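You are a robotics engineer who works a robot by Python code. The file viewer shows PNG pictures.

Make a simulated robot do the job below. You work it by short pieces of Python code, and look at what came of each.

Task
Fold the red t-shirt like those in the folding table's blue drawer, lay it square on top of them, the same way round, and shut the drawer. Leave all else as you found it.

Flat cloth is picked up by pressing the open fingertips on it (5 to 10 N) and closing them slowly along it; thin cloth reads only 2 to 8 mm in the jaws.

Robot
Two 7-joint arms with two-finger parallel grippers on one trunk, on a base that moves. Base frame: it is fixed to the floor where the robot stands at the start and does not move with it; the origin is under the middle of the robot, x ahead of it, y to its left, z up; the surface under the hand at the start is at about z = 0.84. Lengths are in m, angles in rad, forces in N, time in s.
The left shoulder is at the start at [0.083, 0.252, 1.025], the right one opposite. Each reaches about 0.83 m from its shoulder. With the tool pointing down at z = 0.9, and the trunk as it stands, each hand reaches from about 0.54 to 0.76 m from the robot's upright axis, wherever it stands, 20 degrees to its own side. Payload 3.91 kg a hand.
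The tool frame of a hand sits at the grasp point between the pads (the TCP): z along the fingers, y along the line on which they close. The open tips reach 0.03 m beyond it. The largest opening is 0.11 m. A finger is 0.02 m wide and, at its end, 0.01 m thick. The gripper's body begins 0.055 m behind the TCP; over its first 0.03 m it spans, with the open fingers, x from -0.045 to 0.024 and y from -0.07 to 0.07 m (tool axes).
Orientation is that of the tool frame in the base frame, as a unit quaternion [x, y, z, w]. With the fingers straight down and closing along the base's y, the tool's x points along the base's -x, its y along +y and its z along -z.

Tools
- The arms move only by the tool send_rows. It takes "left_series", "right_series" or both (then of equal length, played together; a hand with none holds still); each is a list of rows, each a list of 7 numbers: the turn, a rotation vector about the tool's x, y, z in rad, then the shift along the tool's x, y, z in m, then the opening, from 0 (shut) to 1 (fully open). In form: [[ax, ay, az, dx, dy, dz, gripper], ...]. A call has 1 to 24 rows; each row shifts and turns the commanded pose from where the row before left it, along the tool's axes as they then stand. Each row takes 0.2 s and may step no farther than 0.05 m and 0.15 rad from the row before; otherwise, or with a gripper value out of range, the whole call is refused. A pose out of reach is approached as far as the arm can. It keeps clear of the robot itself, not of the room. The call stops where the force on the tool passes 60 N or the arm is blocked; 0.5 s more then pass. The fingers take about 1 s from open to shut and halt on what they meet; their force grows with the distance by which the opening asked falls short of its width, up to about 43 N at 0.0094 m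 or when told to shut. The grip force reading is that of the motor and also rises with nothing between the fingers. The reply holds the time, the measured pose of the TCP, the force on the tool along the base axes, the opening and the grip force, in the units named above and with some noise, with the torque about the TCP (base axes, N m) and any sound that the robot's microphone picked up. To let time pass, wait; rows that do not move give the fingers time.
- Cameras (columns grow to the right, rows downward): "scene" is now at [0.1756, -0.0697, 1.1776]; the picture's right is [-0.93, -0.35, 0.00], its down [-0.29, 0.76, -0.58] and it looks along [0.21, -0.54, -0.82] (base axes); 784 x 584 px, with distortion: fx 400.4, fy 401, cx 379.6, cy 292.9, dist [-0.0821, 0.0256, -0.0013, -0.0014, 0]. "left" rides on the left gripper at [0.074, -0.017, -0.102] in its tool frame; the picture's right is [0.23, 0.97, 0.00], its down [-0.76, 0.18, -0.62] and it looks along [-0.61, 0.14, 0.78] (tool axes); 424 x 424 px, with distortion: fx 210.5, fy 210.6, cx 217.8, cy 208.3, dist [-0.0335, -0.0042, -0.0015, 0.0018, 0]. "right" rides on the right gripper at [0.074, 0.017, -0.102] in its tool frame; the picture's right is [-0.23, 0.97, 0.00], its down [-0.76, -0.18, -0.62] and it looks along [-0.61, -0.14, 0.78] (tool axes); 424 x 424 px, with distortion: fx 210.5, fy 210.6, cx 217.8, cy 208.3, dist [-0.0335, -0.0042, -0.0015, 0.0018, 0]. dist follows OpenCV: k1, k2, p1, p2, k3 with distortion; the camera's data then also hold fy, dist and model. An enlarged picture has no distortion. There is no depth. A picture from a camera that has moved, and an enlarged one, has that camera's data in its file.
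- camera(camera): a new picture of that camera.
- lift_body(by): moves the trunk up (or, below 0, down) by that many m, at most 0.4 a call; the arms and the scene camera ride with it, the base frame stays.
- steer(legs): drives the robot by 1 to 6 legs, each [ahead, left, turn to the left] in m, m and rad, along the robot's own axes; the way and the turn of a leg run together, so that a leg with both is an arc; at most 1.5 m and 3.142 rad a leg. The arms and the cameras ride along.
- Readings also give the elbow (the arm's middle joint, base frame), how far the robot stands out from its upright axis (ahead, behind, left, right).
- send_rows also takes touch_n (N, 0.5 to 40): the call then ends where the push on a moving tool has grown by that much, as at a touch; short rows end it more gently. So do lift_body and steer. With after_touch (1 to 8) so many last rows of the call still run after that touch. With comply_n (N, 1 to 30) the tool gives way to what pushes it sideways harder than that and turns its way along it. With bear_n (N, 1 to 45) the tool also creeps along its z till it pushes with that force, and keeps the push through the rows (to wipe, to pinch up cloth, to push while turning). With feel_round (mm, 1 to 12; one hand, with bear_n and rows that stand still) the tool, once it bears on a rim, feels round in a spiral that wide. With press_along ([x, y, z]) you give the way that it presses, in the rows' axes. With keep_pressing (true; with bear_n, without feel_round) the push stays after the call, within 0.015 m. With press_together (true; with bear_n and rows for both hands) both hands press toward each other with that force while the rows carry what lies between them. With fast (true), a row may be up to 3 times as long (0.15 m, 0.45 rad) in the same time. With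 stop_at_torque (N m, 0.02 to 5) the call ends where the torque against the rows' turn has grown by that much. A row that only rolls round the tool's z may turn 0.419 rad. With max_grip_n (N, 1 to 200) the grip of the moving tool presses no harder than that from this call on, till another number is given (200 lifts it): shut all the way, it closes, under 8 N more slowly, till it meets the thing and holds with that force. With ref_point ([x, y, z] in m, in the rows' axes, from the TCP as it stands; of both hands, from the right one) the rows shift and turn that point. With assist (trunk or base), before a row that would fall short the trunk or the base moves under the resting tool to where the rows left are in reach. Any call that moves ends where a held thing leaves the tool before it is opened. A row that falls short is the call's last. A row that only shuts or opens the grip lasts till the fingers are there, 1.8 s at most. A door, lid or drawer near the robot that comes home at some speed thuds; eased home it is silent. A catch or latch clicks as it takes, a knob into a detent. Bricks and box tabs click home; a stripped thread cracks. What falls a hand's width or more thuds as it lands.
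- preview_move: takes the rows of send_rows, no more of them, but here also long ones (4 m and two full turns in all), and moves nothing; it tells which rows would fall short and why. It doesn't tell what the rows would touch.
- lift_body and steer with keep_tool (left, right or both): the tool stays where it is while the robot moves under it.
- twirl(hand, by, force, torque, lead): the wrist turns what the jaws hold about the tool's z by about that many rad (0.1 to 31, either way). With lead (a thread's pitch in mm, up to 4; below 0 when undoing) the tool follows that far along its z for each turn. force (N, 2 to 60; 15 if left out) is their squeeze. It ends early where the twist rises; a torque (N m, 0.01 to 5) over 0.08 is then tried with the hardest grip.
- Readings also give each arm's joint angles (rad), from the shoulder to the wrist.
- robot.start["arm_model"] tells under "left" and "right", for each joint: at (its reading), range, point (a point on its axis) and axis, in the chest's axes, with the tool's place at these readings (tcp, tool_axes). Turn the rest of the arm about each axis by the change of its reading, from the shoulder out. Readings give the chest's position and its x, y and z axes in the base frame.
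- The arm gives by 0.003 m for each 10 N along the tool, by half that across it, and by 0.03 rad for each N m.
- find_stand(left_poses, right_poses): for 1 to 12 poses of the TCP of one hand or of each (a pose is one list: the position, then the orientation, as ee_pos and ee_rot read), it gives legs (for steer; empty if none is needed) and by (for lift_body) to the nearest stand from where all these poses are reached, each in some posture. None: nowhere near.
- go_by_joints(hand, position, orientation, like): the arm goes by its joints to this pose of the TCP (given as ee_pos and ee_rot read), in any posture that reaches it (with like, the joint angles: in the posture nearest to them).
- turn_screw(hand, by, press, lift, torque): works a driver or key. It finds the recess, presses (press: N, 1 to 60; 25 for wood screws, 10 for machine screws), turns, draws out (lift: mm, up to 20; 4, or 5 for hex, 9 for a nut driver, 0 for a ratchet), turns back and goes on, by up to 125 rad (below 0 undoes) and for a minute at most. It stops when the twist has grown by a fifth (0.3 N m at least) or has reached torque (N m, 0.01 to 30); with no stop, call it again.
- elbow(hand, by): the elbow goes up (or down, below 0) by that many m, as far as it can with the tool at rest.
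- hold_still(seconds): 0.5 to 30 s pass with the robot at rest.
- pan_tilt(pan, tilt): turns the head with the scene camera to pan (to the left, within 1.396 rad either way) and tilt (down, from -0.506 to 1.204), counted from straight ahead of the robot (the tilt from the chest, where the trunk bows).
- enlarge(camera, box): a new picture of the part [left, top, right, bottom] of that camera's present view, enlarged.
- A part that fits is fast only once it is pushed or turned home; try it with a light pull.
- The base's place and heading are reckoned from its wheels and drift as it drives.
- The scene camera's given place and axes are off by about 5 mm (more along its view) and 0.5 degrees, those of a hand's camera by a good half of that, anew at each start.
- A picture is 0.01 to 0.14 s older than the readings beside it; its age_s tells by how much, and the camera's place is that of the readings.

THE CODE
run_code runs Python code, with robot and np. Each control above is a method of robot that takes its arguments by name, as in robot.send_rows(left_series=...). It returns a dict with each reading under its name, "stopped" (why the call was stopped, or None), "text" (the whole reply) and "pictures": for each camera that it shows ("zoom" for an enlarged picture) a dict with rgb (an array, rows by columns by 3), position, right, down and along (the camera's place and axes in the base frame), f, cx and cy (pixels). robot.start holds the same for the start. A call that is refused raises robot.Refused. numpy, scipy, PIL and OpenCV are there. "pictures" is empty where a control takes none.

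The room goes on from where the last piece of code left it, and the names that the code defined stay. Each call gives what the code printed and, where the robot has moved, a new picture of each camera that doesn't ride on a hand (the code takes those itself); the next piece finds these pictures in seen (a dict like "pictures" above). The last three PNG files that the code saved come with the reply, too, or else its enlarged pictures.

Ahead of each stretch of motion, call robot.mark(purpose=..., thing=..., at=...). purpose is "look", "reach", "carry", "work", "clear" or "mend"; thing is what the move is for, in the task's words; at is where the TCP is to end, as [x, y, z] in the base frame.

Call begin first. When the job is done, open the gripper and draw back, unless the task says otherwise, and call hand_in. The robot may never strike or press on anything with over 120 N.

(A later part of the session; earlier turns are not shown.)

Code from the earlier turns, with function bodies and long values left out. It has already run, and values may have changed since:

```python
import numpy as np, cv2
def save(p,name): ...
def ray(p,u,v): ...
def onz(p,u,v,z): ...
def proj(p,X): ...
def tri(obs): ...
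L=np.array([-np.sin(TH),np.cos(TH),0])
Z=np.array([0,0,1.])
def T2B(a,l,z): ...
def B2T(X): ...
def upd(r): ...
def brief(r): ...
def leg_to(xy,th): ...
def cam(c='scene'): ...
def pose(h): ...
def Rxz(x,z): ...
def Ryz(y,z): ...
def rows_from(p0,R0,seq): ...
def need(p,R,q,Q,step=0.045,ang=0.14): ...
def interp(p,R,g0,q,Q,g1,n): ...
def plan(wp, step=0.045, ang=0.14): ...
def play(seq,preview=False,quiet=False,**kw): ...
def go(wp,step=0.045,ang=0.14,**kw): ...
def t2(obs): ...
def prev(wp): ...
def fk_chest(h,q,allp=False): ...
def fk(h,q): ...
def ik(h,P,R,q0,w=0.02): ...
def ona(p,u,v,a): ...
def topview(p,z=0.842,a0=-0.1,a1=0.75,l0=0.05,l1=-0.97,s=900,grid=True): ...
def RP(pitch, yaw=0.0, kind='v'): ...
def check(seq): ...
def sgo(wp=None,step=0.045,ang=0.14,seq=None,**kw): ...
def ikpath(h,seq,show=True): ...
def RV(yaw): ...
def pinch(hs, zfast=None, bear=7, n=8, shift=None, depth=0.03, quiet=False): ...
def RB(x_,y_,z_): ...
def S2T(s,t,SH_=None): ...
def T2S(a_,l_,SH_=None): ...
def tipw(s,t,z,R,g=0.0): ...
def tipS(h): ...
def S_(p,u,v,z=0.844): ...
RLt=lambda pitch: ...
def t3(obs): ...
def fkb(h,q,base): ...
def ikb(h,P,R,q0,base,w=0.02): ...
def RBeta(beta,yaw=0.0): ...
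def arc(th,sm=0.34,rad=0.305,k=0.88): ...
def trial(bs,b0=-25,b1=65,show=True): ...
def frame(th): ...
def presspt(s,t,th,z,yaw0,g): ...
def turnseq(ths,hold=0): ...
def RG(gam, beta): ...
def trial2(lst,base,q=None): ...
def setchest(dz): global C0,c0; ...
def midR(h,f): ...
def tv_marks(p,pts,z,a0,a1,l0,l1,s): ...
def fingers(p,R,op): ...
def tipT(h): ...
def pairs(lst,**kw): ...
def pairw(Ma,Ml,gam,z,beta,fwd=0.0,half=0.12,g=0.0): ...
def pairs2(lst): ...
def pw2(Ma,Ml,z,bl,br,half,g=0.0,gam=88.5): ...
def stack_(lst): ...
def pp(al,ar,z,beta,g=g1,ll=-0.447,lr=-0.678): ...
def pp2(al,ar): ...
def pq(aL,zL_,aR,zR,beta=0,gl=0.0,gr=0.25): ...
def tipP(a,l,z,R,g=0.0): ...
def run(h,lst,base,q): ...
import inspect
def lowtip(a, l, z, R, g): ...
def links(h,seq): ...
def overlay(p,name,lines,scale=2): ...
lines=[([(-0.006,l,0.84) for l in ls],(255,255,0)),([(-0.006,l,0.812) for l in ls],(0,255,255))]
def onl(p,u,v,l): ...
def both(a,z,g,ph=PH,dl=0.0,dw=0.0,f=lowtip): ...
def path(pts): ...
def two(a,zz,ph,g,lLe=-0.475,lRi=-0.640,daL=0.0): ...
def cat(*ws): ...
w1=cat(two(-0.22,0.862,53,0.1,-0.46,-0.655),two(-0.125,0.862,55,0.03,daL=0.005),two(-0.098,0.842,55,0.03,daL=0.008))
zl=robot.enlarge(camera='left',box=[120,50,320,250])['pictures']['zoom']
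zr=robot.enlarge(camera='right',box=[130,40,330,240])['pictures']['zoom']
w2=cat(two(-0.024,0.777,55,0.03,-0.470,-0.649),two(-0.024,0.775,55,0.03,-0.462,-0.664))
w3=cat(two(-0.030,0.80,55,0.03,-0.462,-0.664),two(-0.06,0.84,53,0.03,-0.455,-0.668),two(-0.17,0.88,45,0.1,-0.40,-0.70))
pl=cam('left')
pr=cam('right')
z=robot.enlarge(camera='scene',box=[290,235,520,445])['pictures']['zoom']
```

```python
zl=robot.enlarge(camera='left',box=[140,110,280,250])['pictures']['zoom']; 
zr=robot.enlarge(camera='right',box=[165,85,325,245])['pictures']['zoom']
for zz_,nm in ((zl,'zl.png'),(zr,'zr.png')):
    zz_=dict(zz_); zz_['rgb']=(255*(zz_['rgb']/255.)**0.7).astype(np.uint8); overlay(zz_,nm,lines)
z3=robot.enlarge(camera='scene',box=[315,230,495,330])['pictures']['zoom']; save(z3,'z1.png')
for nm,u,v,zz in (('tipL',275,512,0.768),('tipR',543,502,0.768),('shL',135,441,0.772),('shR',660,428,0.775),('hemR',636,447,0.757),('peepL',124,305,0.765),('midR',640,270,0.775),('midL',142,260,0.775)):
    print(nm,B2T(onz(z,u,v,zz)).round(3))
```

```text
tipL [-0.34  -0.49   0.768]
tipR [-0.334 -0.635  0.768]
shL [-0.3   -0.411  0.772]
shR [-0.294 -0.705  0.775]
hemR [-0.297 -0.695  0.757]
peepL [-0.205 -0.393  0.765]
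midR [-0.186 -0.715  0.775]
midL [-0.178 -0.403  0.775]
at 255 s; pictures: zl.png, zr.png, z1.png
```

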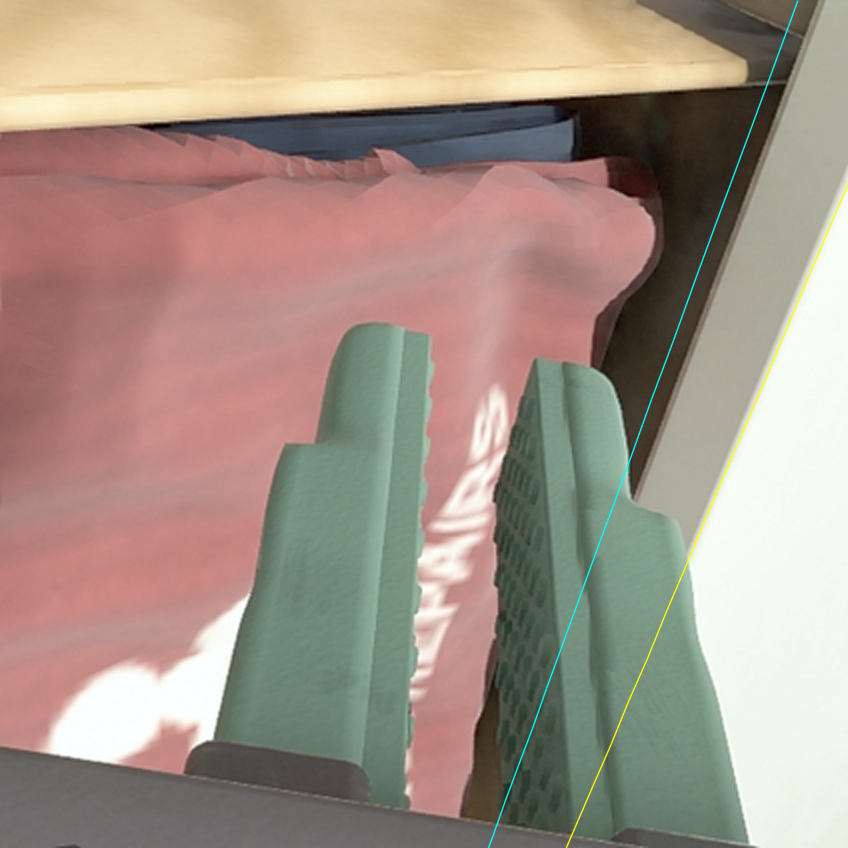

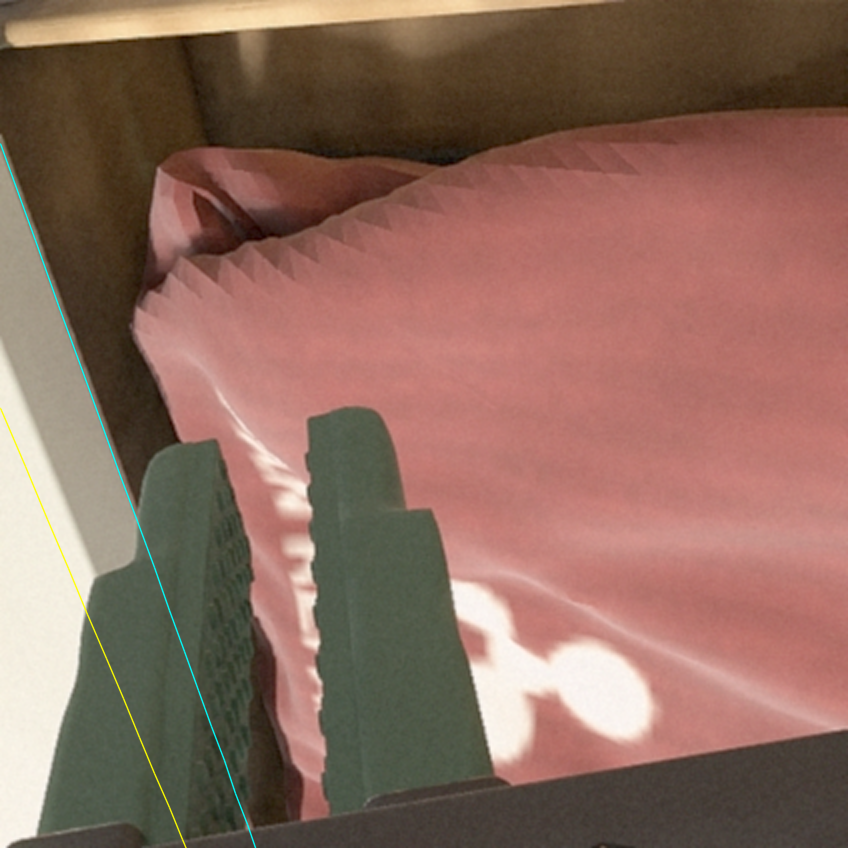

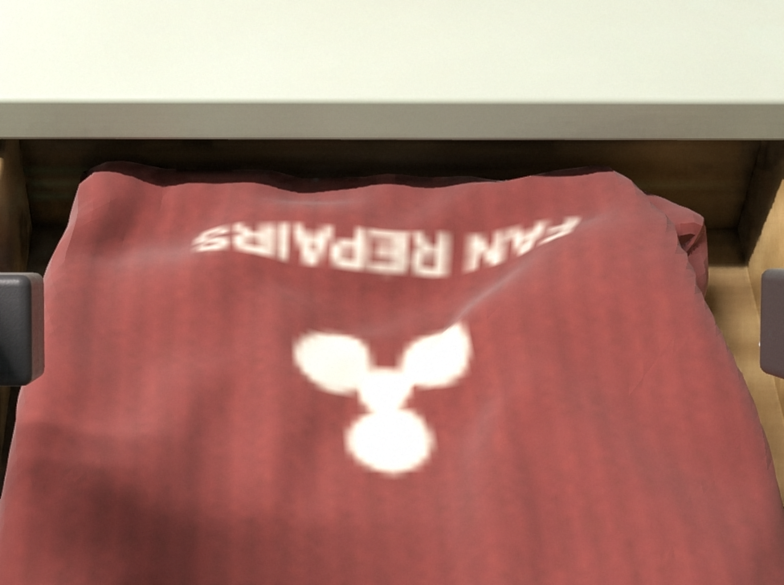

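```python
print('fold R top',t2([(z3,615,172),(zr,134/2,325/2)]))
print('fold R outer',t2([(z3,702,217),(zr,160/2,168/2)]))
print('fold L',t2([(z3,108,163),(zl,655/2,205/2)]))
print('S',t2([(z3,207,242),(zl,492/2,410/2)]))
print('logo dot',t2([(z3,390,440),(zr,603/2,690/2)]))
print('F',t2([(z3,578,218),(zr,225/2,405/2)]))
ps=cam('scene')
tv=topview(ps,0.772,-0.43,0.06,-0.76,-0.36,2000) if True else None
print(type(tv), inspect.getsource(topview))
```

```text
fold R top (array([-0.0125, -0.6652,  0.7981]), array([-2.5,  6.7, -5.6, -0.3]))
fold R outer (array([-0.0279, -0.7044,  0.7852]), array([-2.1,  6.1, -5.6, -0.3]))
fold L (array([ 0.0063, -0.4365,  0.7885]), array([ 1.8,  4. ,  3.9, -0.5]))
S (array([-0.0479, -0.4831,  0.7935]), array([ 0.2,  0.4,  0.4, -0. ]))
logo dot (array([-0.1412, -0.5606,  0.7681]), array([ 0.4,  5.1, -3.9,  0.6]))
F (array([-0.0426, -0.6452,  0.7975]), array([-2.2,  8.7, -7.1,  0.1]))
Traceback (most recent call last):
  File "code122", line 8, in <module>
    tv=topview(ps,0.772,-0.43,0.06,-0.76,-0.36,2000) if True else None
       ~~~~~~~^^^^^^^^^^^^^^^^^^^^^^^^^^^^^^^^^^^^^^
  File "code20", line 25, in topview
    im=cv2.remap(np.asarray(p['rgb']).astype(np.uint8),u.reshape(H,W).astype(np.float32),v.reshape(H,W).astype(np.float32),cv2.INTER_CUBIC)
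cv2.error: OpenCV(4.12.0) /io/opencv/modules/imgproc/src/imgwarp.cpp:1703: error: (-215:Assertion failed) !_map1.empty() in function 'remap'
at 255 s; pictures: none, as the robot has not moved
```

```python
z=robot.enlarge(camera='scene',box=[285,240,525,440])['pictures']['zoom']
blue=[(-0.345,-0.483),(-0.299,-0.418),(0.005,-0.416),(0.014,-0.689),(-0.298,-0.694),(-0.347,-0.627),(-0.345,-0.483)]
overlay(z,'z1.png',[([(a,l,0.772) for a,l in blue],(0,255,255))],scale=1)
z4=robot.enlarge(camera='scene',box=[285,290,365,420])['pictures']['zoom']; save(z4,'z2.png')
```

```text
at 255 s; pictures: z1.png, z2.png
```

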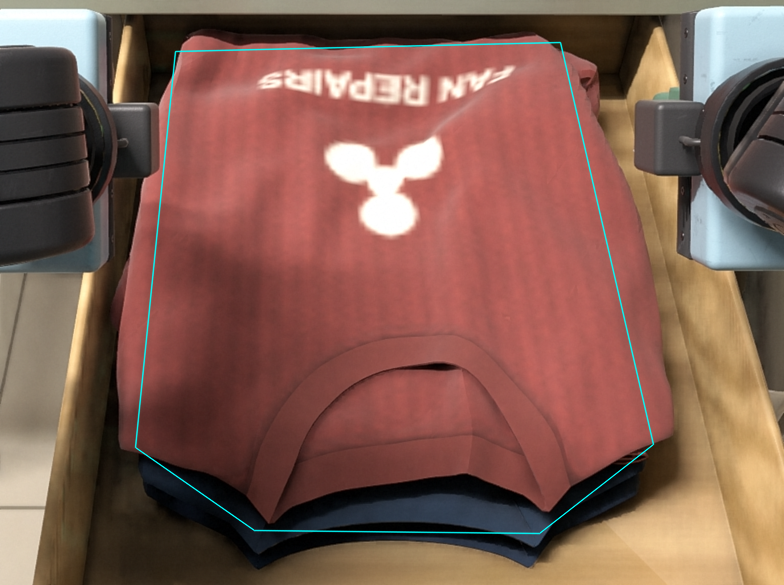

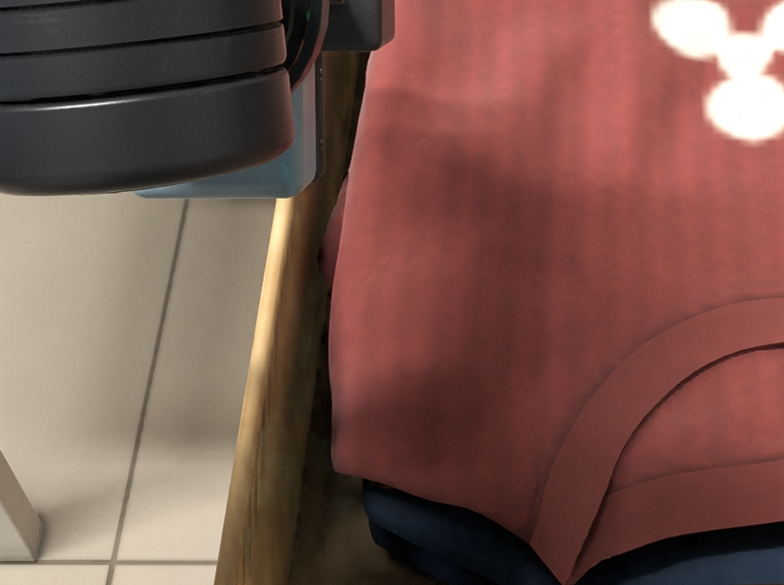

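```python
pL,RL=pose('left')
Hh=T2B(-0.466,-0.565,0.7646); Rh=RP(15); zh=Rh.apply([0,0,1]); p1=Hh-0.042*zh
wr=[(T2B(-0.36,-0.645,0.897),RP(28),0.25),(T2B(-0.475,-0.597,0.878),RP(21),0.3),(p1+0.055*Z-0.010*L,RP(17),0.3),(p1+0.004*Z,Rh,0.3),(p1+0.012*zh,Rh,0.3),(Hh,Rh,0.3)]
pe=(T2B(-0.33,-0.27,0.96),RP(30,0,'w'),0.8)
wl=[(T2B(-0.27,-0.33,0.94),RP(36,0,'w'),0.5),pe,pe,pe,pe,pe]
seq=plan({'left':wl,'right':wr},step=0.04)
print(len(seq['left']),check(seq))
links('right',seq['right'][::2])
robot.mark(purpose='reach',thing='blue drawer handle',at=list(map(float,Hh)))
r=sgo(seq={h:seq[h][:-1] for h in seq})
pr=cam('right');save(pr,'r.png')
```

```text
15 left hand would fall short: row 9 (row 9: joint 4 at its end (1 is at the shoulder); short by 0.02 m and 0.017 rad; the last pose is in reach with the trunk moved by 0.05 m; with assist the robot looks for a place from which the rows are in reach)
[-0.226 -0.689  0.9  ] elb [-0.524 -0.947  0.956] wr [-0.368 -0.69   1.025] [-0.327 -0.689  0.989] [ 1.1   0.65 -0.96  2.07  0.21 -1.43 -0.52]
[-0.293 -0.667  0.898] elb [-0.554 -0.948  0.933] wr [-0.449 -0.667  1.007] [-0.404 -0.667  0.975] [ 0.97  0.66 -1.04  2.28 -0.07 -1.52 -0.41]
[-0.36  -0.645  0.897] elb [-0.584 -0.938  0.908] wr [-0.528 -0.645  0.986] [-0.479 -0.645  0.96 ] [ 0.85  0.63 -1.19  2.42 -0.41 -1.62 -0.36]
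[-0.417 -0.621  0.888] elb [-0.612 -0.917  0.883] wr [-0.59  -0.621  0.966] [-0.54  -0.621  0.944] [ 0.75  0.56 -1.36  2.46 -0.7  -1.69 -0.34]
[-0.475 -0.597  0.878] elb [-0.643 -0.894  0.863] wr [-0.652 -0.597  0.946] [-0.601 -0.597  0.926] [ 0.65  0.48 -1.53  2.43 -0.99 -1.75 -0.33]
[-0.507 -0.575  0.83 ] elb [-0.664 -0.881  0.854] wr [-0.688 -0.575  0.886] [-0.636 -0.575  0.87 ] [ 0.58  0.44 -1.65  2.23 -1.16 -1.72 -0.17]
[-0.507 -0.565  0.779] elb [-0.667 -0.872  0.85 ] wr [-0.69  -0.565  0.829] [-0.637 -0.565  0.814] [ 0.57  0.41 -1.66  2.03 -1.2  -1.66 -0.01]
[-0.466 -0.565  0.765] elb [-0.648 -0.871  0.853] wr [-0.649 -0.565  0.814] [-0.596 -0.565  0.8  ] [ 0.63  0.41 -1.61  1.96 -1.11 -1.59  0.04]
NOT RUN: left hand would fall short: row 9 (row 9: joint 4 at its end (1 is at the shoulder); short by 0.02 m and 0.017 rad; the last pose is in reach with the trunk moved by 0.05 m; with assist the robot looks for a place from which the rows are in reach)
Traceback (most recent call last):
  File "code124", line 10, in <module>
    r=sgo(seq={h:seq[h][:-1] for h in seq})
  File "code24", line 10, in sgo
    print('NOT RUN:',t);raise RuntimeError('preview')
                        ^^^^^^^^^^^^^^^^^^^^^^^^^^^^^
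RuntimeError: preview
at 255 s; pictures: scene
```

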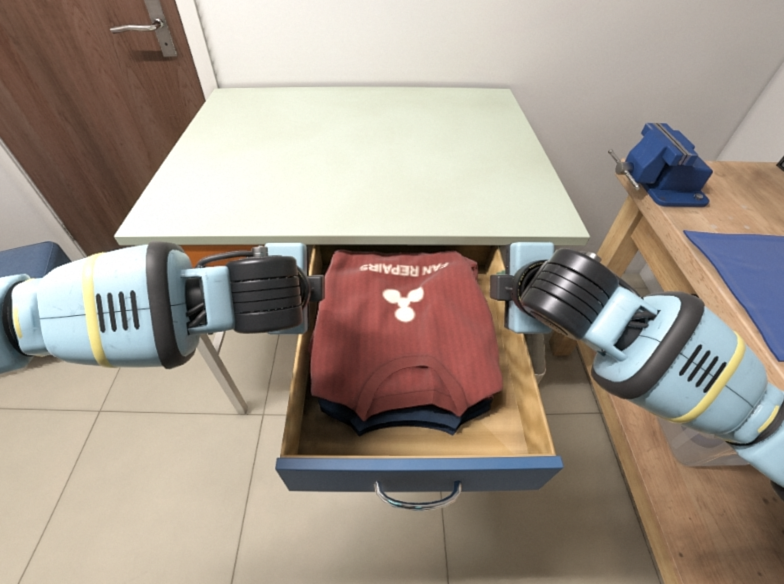

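```python
pe=(T2B(-0.27,-0.28,0.93),RP(32,0,'w'),0.8)
wl=[(T2B(-0.25,-0.31,0.925),RP(35,0,'w'),0.6),pe,pe,pe,pe,pe]
seq=plan({'left':wl,'right':wr},step=0.04)
print(len(seq['left']),check(seq))
robot.mark(purpose='reach',thing='blue drawer handle',at=list(map(float,Hh)))
r=sgo(seq={h:seq[h][:-1] for h in seq})
pr=cam('right');save(pr,'r.png')
```

```text
15 every row is in reach
t 257.9 stopped: None
  left T [-0.269  -0.2797  0.9306] F [0.3, -0.6, -0.3] open 0.0884 grip 0.0 q [1.648, 1.03, -1.676, 2.327, 0.136, -1.293, 0.016]
  right T [-0.495  -0.5649  0.7727] F [0.2, 0.2, -0.1] open 0.033 grip 0.0 q [0.599, 0.41, -1.658, 1.998, -1.166, -1.651, 0.016]
   left joints allow a turn about the tool's z of [3.491, -4.712]
   right joints allow a turn about the tool's z of [2.967, -3.142]
  base [-0.3879, -0.0848, -0.321] chest [-0.3521, -0.1002, 1.1715]
at 258 s; pictures: scene, r.png
```

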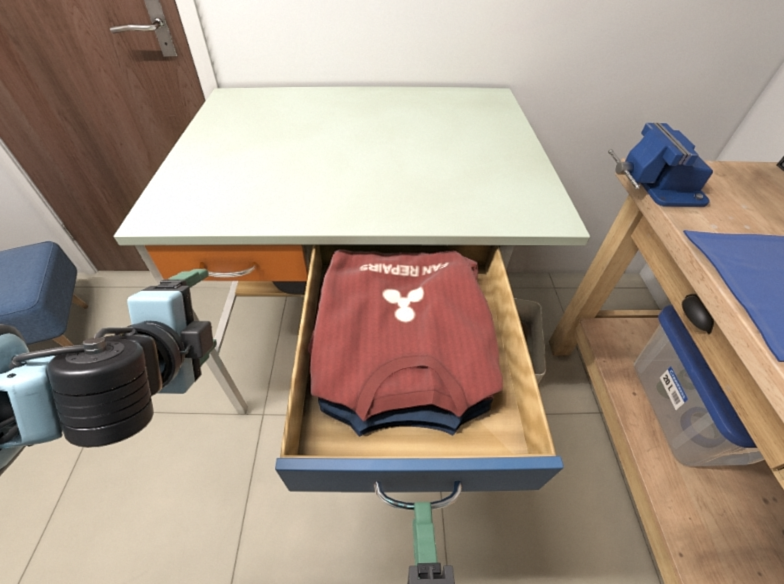

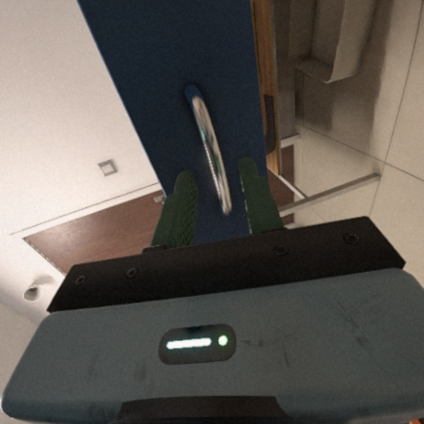

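```python
sgo({'right':[(Hh,Rh,0.3)]},step=0.02,quiet=True)
p,R=pose('right')
r=sgo({'right':[(p,R,0.0)]})
Hs=T2B(-0.0467,-0.5645,0.7623)
robot.mark(purpose='work',thing='blue drawer',at=list(map(float,Hs)))
p,R=pose('right')
d=(Hs-p); Ld=np.linalg.norm(d); d/=Ld
ss=[0.01,0.03]+list(np.arange(0.06,Ld-0.06,0.03))+[Ld-0.05,Ld-0.033,Ld-0.022,Ld-0.016]
seq={'right':[(p+s*d,R,0.0) for s in ss]}
print(np.round(ss,3))
r=sgo(seq=seq,comply_n=8)
print(r['text'][-400:])
z=robot.enlarge(camera='scene',box=[270,200,560,400])['pictures']['zoom']; save(z,'z1.png')
pr=cam('right');save(pr,'r.png')
```

```text
t 259.5 stopped: None
  left T [-0.2692 -0.2797  0.9308] F [0.1, -0.6, -0.1] open 0.0884 grip 0.1 q [1.648, 1.03, -1.676, 2.328, 0.136, -1.293, 0.014]
  right T [-0.4656 -0.5654  0.7643] F [-0.3, 0.8, -0.4] open 0.0096 grip 43.2 q [0.635, 0.414, -1.613, 1.96, -1.108, -1.587, 0.038]
   left_mean force [0.24, -0.72, -0.19]
   right_mean force [0.12, 0.39, -0.36]
   right joints allow a turn about the tool's z of [2.967, -3.316]
  base [-0.388, -0.0847, -0.321] chest [-0.3523, -0.1001, 1.1715]
[0.01  0.03  0.06  0.09  0.12  0.15  0.18  0.21  0.24  0.27  0.3   0.33  0.369 0.386 0.397 0.403]
t 263.1 stopped: None
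  left T [-0.2693 -0.28    0.9309] F [0.3, -0.6, -0.2] open 0.0884 grip 0.1 q [1.649, 1.03, -1.676, 2.328, 0.136, -1.295, 0.016]
  right T [-0.0641 -0.5653  0.762 ] F [-5.6, -1.6, -0.3] open 0.0096 grip 43.3 q [1.208, 0.014, -1.213, 0.773, -0.777, -0.71, 0.229]
   right joints allow a turn about the tool's z of [2.967, -3.84]
  base [-0.388, -0.0847, -0.321] chest [-0.3526, -0.1004, 1.1715]
.229]
right_elbow: [-0.176, -0.4001, 0.935]
right joints allow a turn about the tool's z of: [2.967, -3.84]
trunk travel left (down, up): [-0.424, 0.09]
robot x, y, heading: [-0.388, -0.0847, -0.321]
stands out: [0.74, 0.28, 0.59, 0.32]
chest position: [-0.3526, -0.1004, 1.1715]
chest axes: [[0.8659, -0.288, -0.409], [0.3158, 0.9488, 0.0003], [0.388, -0.1295, 0.9125]]
head pan, tilt: [0.002, 0.85]
at 263 s; pictures: scene, z1.png, r.png
```

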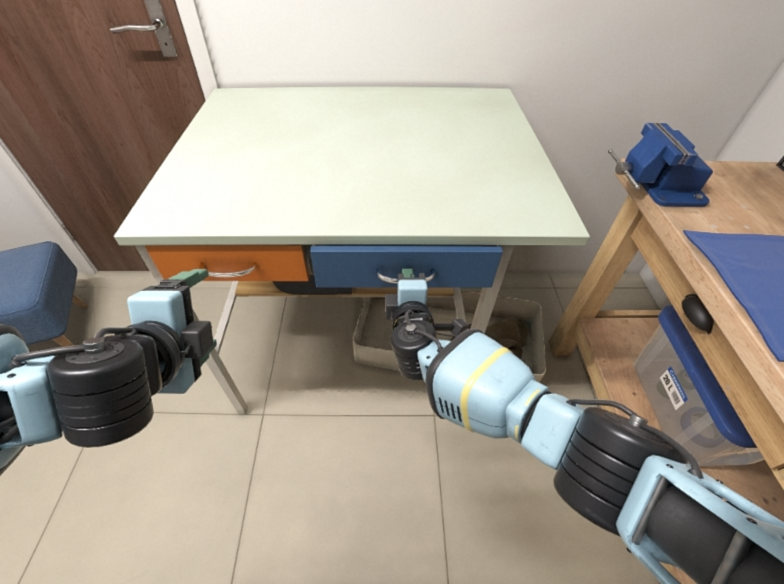

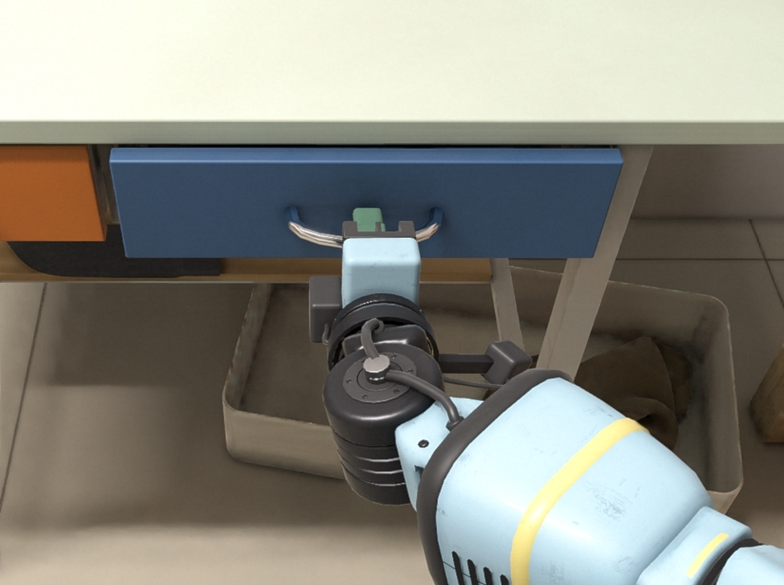

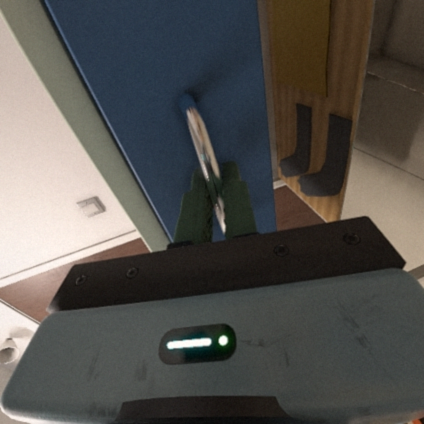

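```python
p,R=pose('right')
ss=np.cumsum([0.004,0.004,0.003,0.002,0.002]+[0.0012]*9)
r=sgo(seq={'right':[(p+s*d,R,0.0) for s in ss]},touch_n=7)
print('heard' in r, r.get('heard'))
z=robot.enlarge(camera='scene',box=[120,200,560,400])['pictures']['zoom']; save(z,'z1.png')
```

```text
t 265.6 stopped: stopped in row 10 (right hand): the force on the tool changed by as much as was asked; the commanded pose now lies on the row's line, as far along as the tool got
  left T [-0.2693 -0.2798  0.9308] F [-0.2, -0.4, -0.2] open 0.0884 grip 0.0 q [1.648, 1.03, -1.676, 2.327, 0.136, -1.293, 0.016]
  right T [-0.0464 -0.5652  0.762 ] F [-5.6, -2.1, -0.4] open 0.0096 grip 43.2 q [1.255, -0.052, -1.213, 0.607, -0.824, -0.639, 0.311]
   right joints allow a turn about the tool's z of [2.793, -3.84]
   stopped in row 10 (right hand) the force on the tool changed by as much as was asked; the commanded pose now lies on the row's line, as far along as the tool got
  base [-0.3879, -0.0848, -0.321] chest [-0.3525, -0.1003, 1.1715]
False None
at 266 s; pictures: scene, z1.png
```

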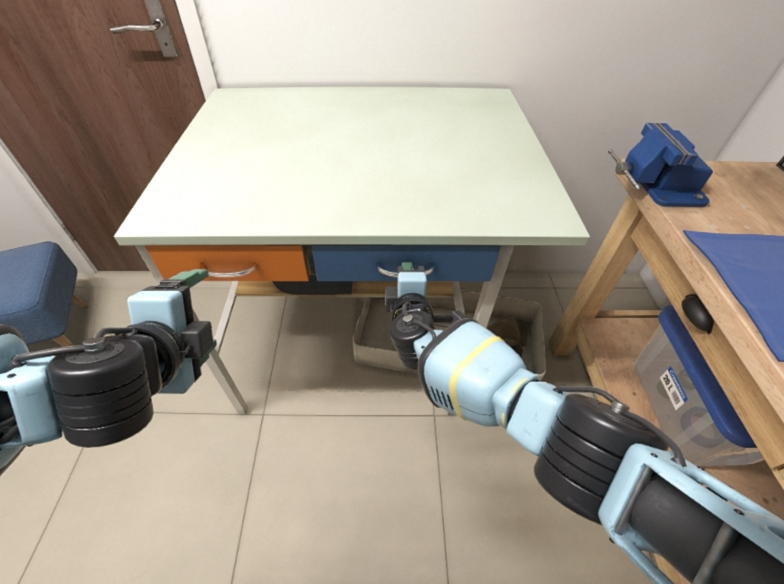

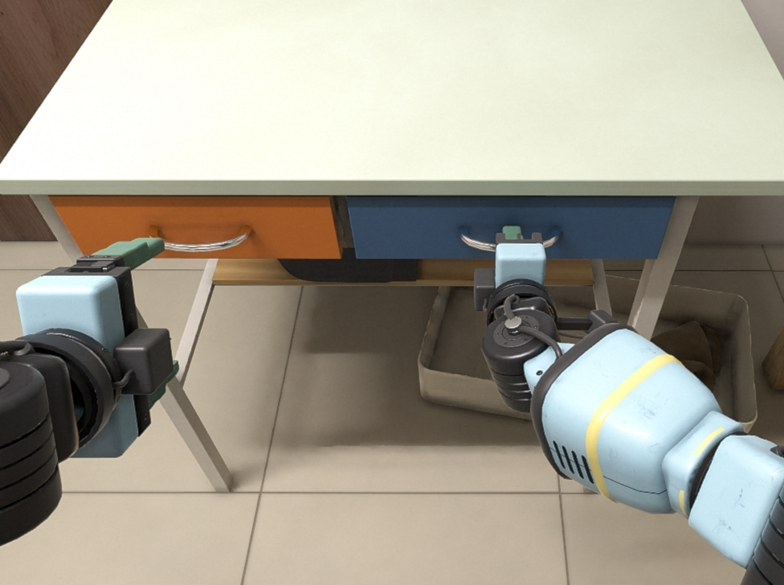

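```python
p,R=pose('right'); zt=R.apply([0,0,1])
pend=T2B(-0.25,-0.70,0.88)
robot.mark(purpose='clear',thing='blue drawer handle',at=list(map(float,pend)))
sgo({'right':[(p,R,0.3)]},quiet=True)
r=sgo({'right':[(p-0.02*zt,R,0.3),(p-0.055*zt,R,0.3),(T2B(-0.16,-0.61,0.815),RP(20),0.6),(pend,RP(28),0.8)]},step=0.04)
z=robot.enlarge(camera='scene',box=[120,200,560,400])['pictures']['zoom']; save(z,'z1.png')
s0=robot.start['pictures']['scene']; save(s0,'s0.png')
```

```text
t 269.4 stopped: None
  left T [-0.2693 -0.2795  0.9305] F [0.2, -0.3, -0.1] open 0.0884 grip 0.0 q [1.649, 1.03, -1.676, 2.328, 0.136, -1.295, 0.014]
  right T [-0.2511 -0.6971  0.881 ] F [0.4, 0.1, -0.4] open 0.0884 grip 0.1 q [0.998, 0.744, -1.087, 2.154, -0.157, -1.295, -0.316]
   right joints allow a turn about the tool's z of [3.142, -3.84]
  base [-0.388, -0.0847, -0.321] chest [-0.3521, -0.1001, 1.1711]
at 269 s; pictures: scene, z1.png, s0.png
```

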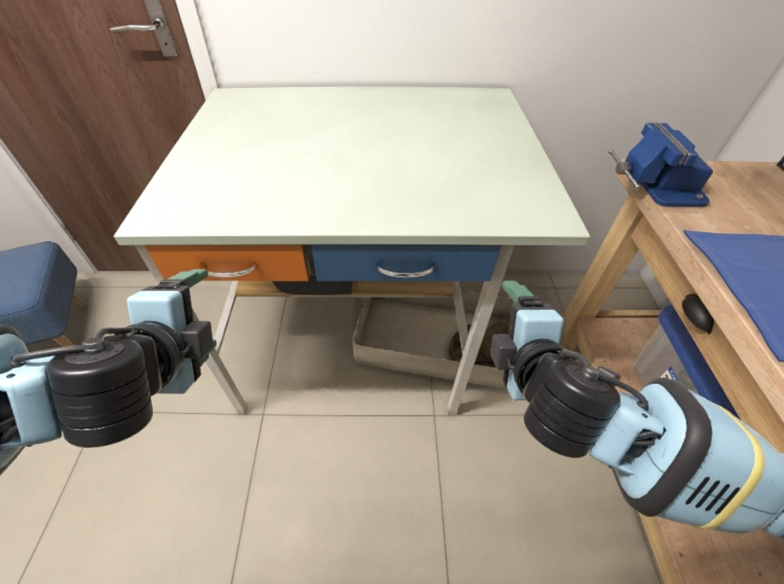

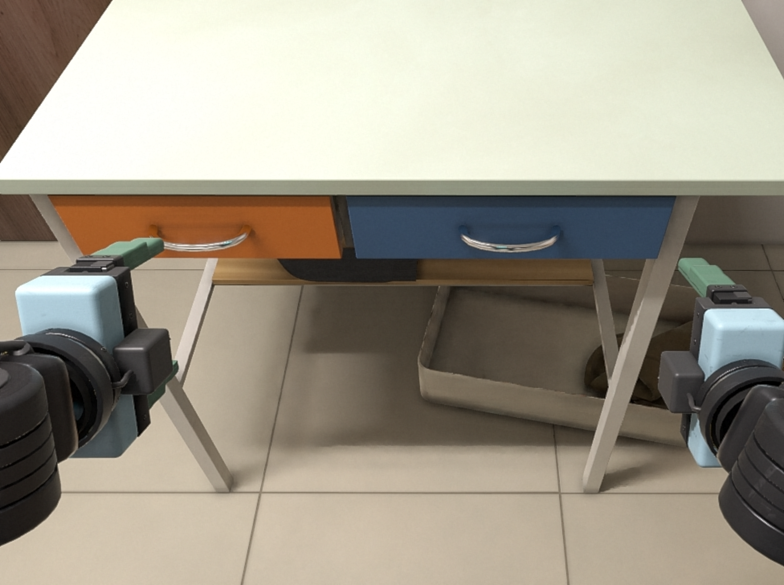

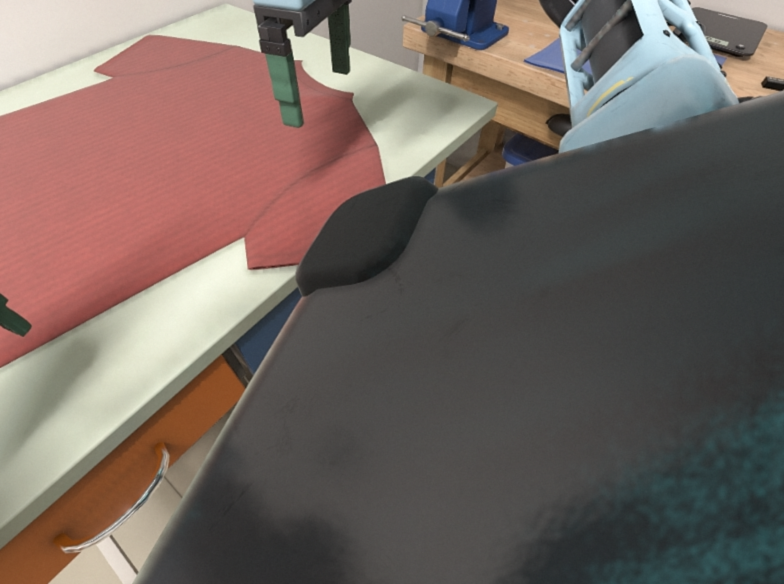

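Request:
hand_in()

```text
Handed in.
```

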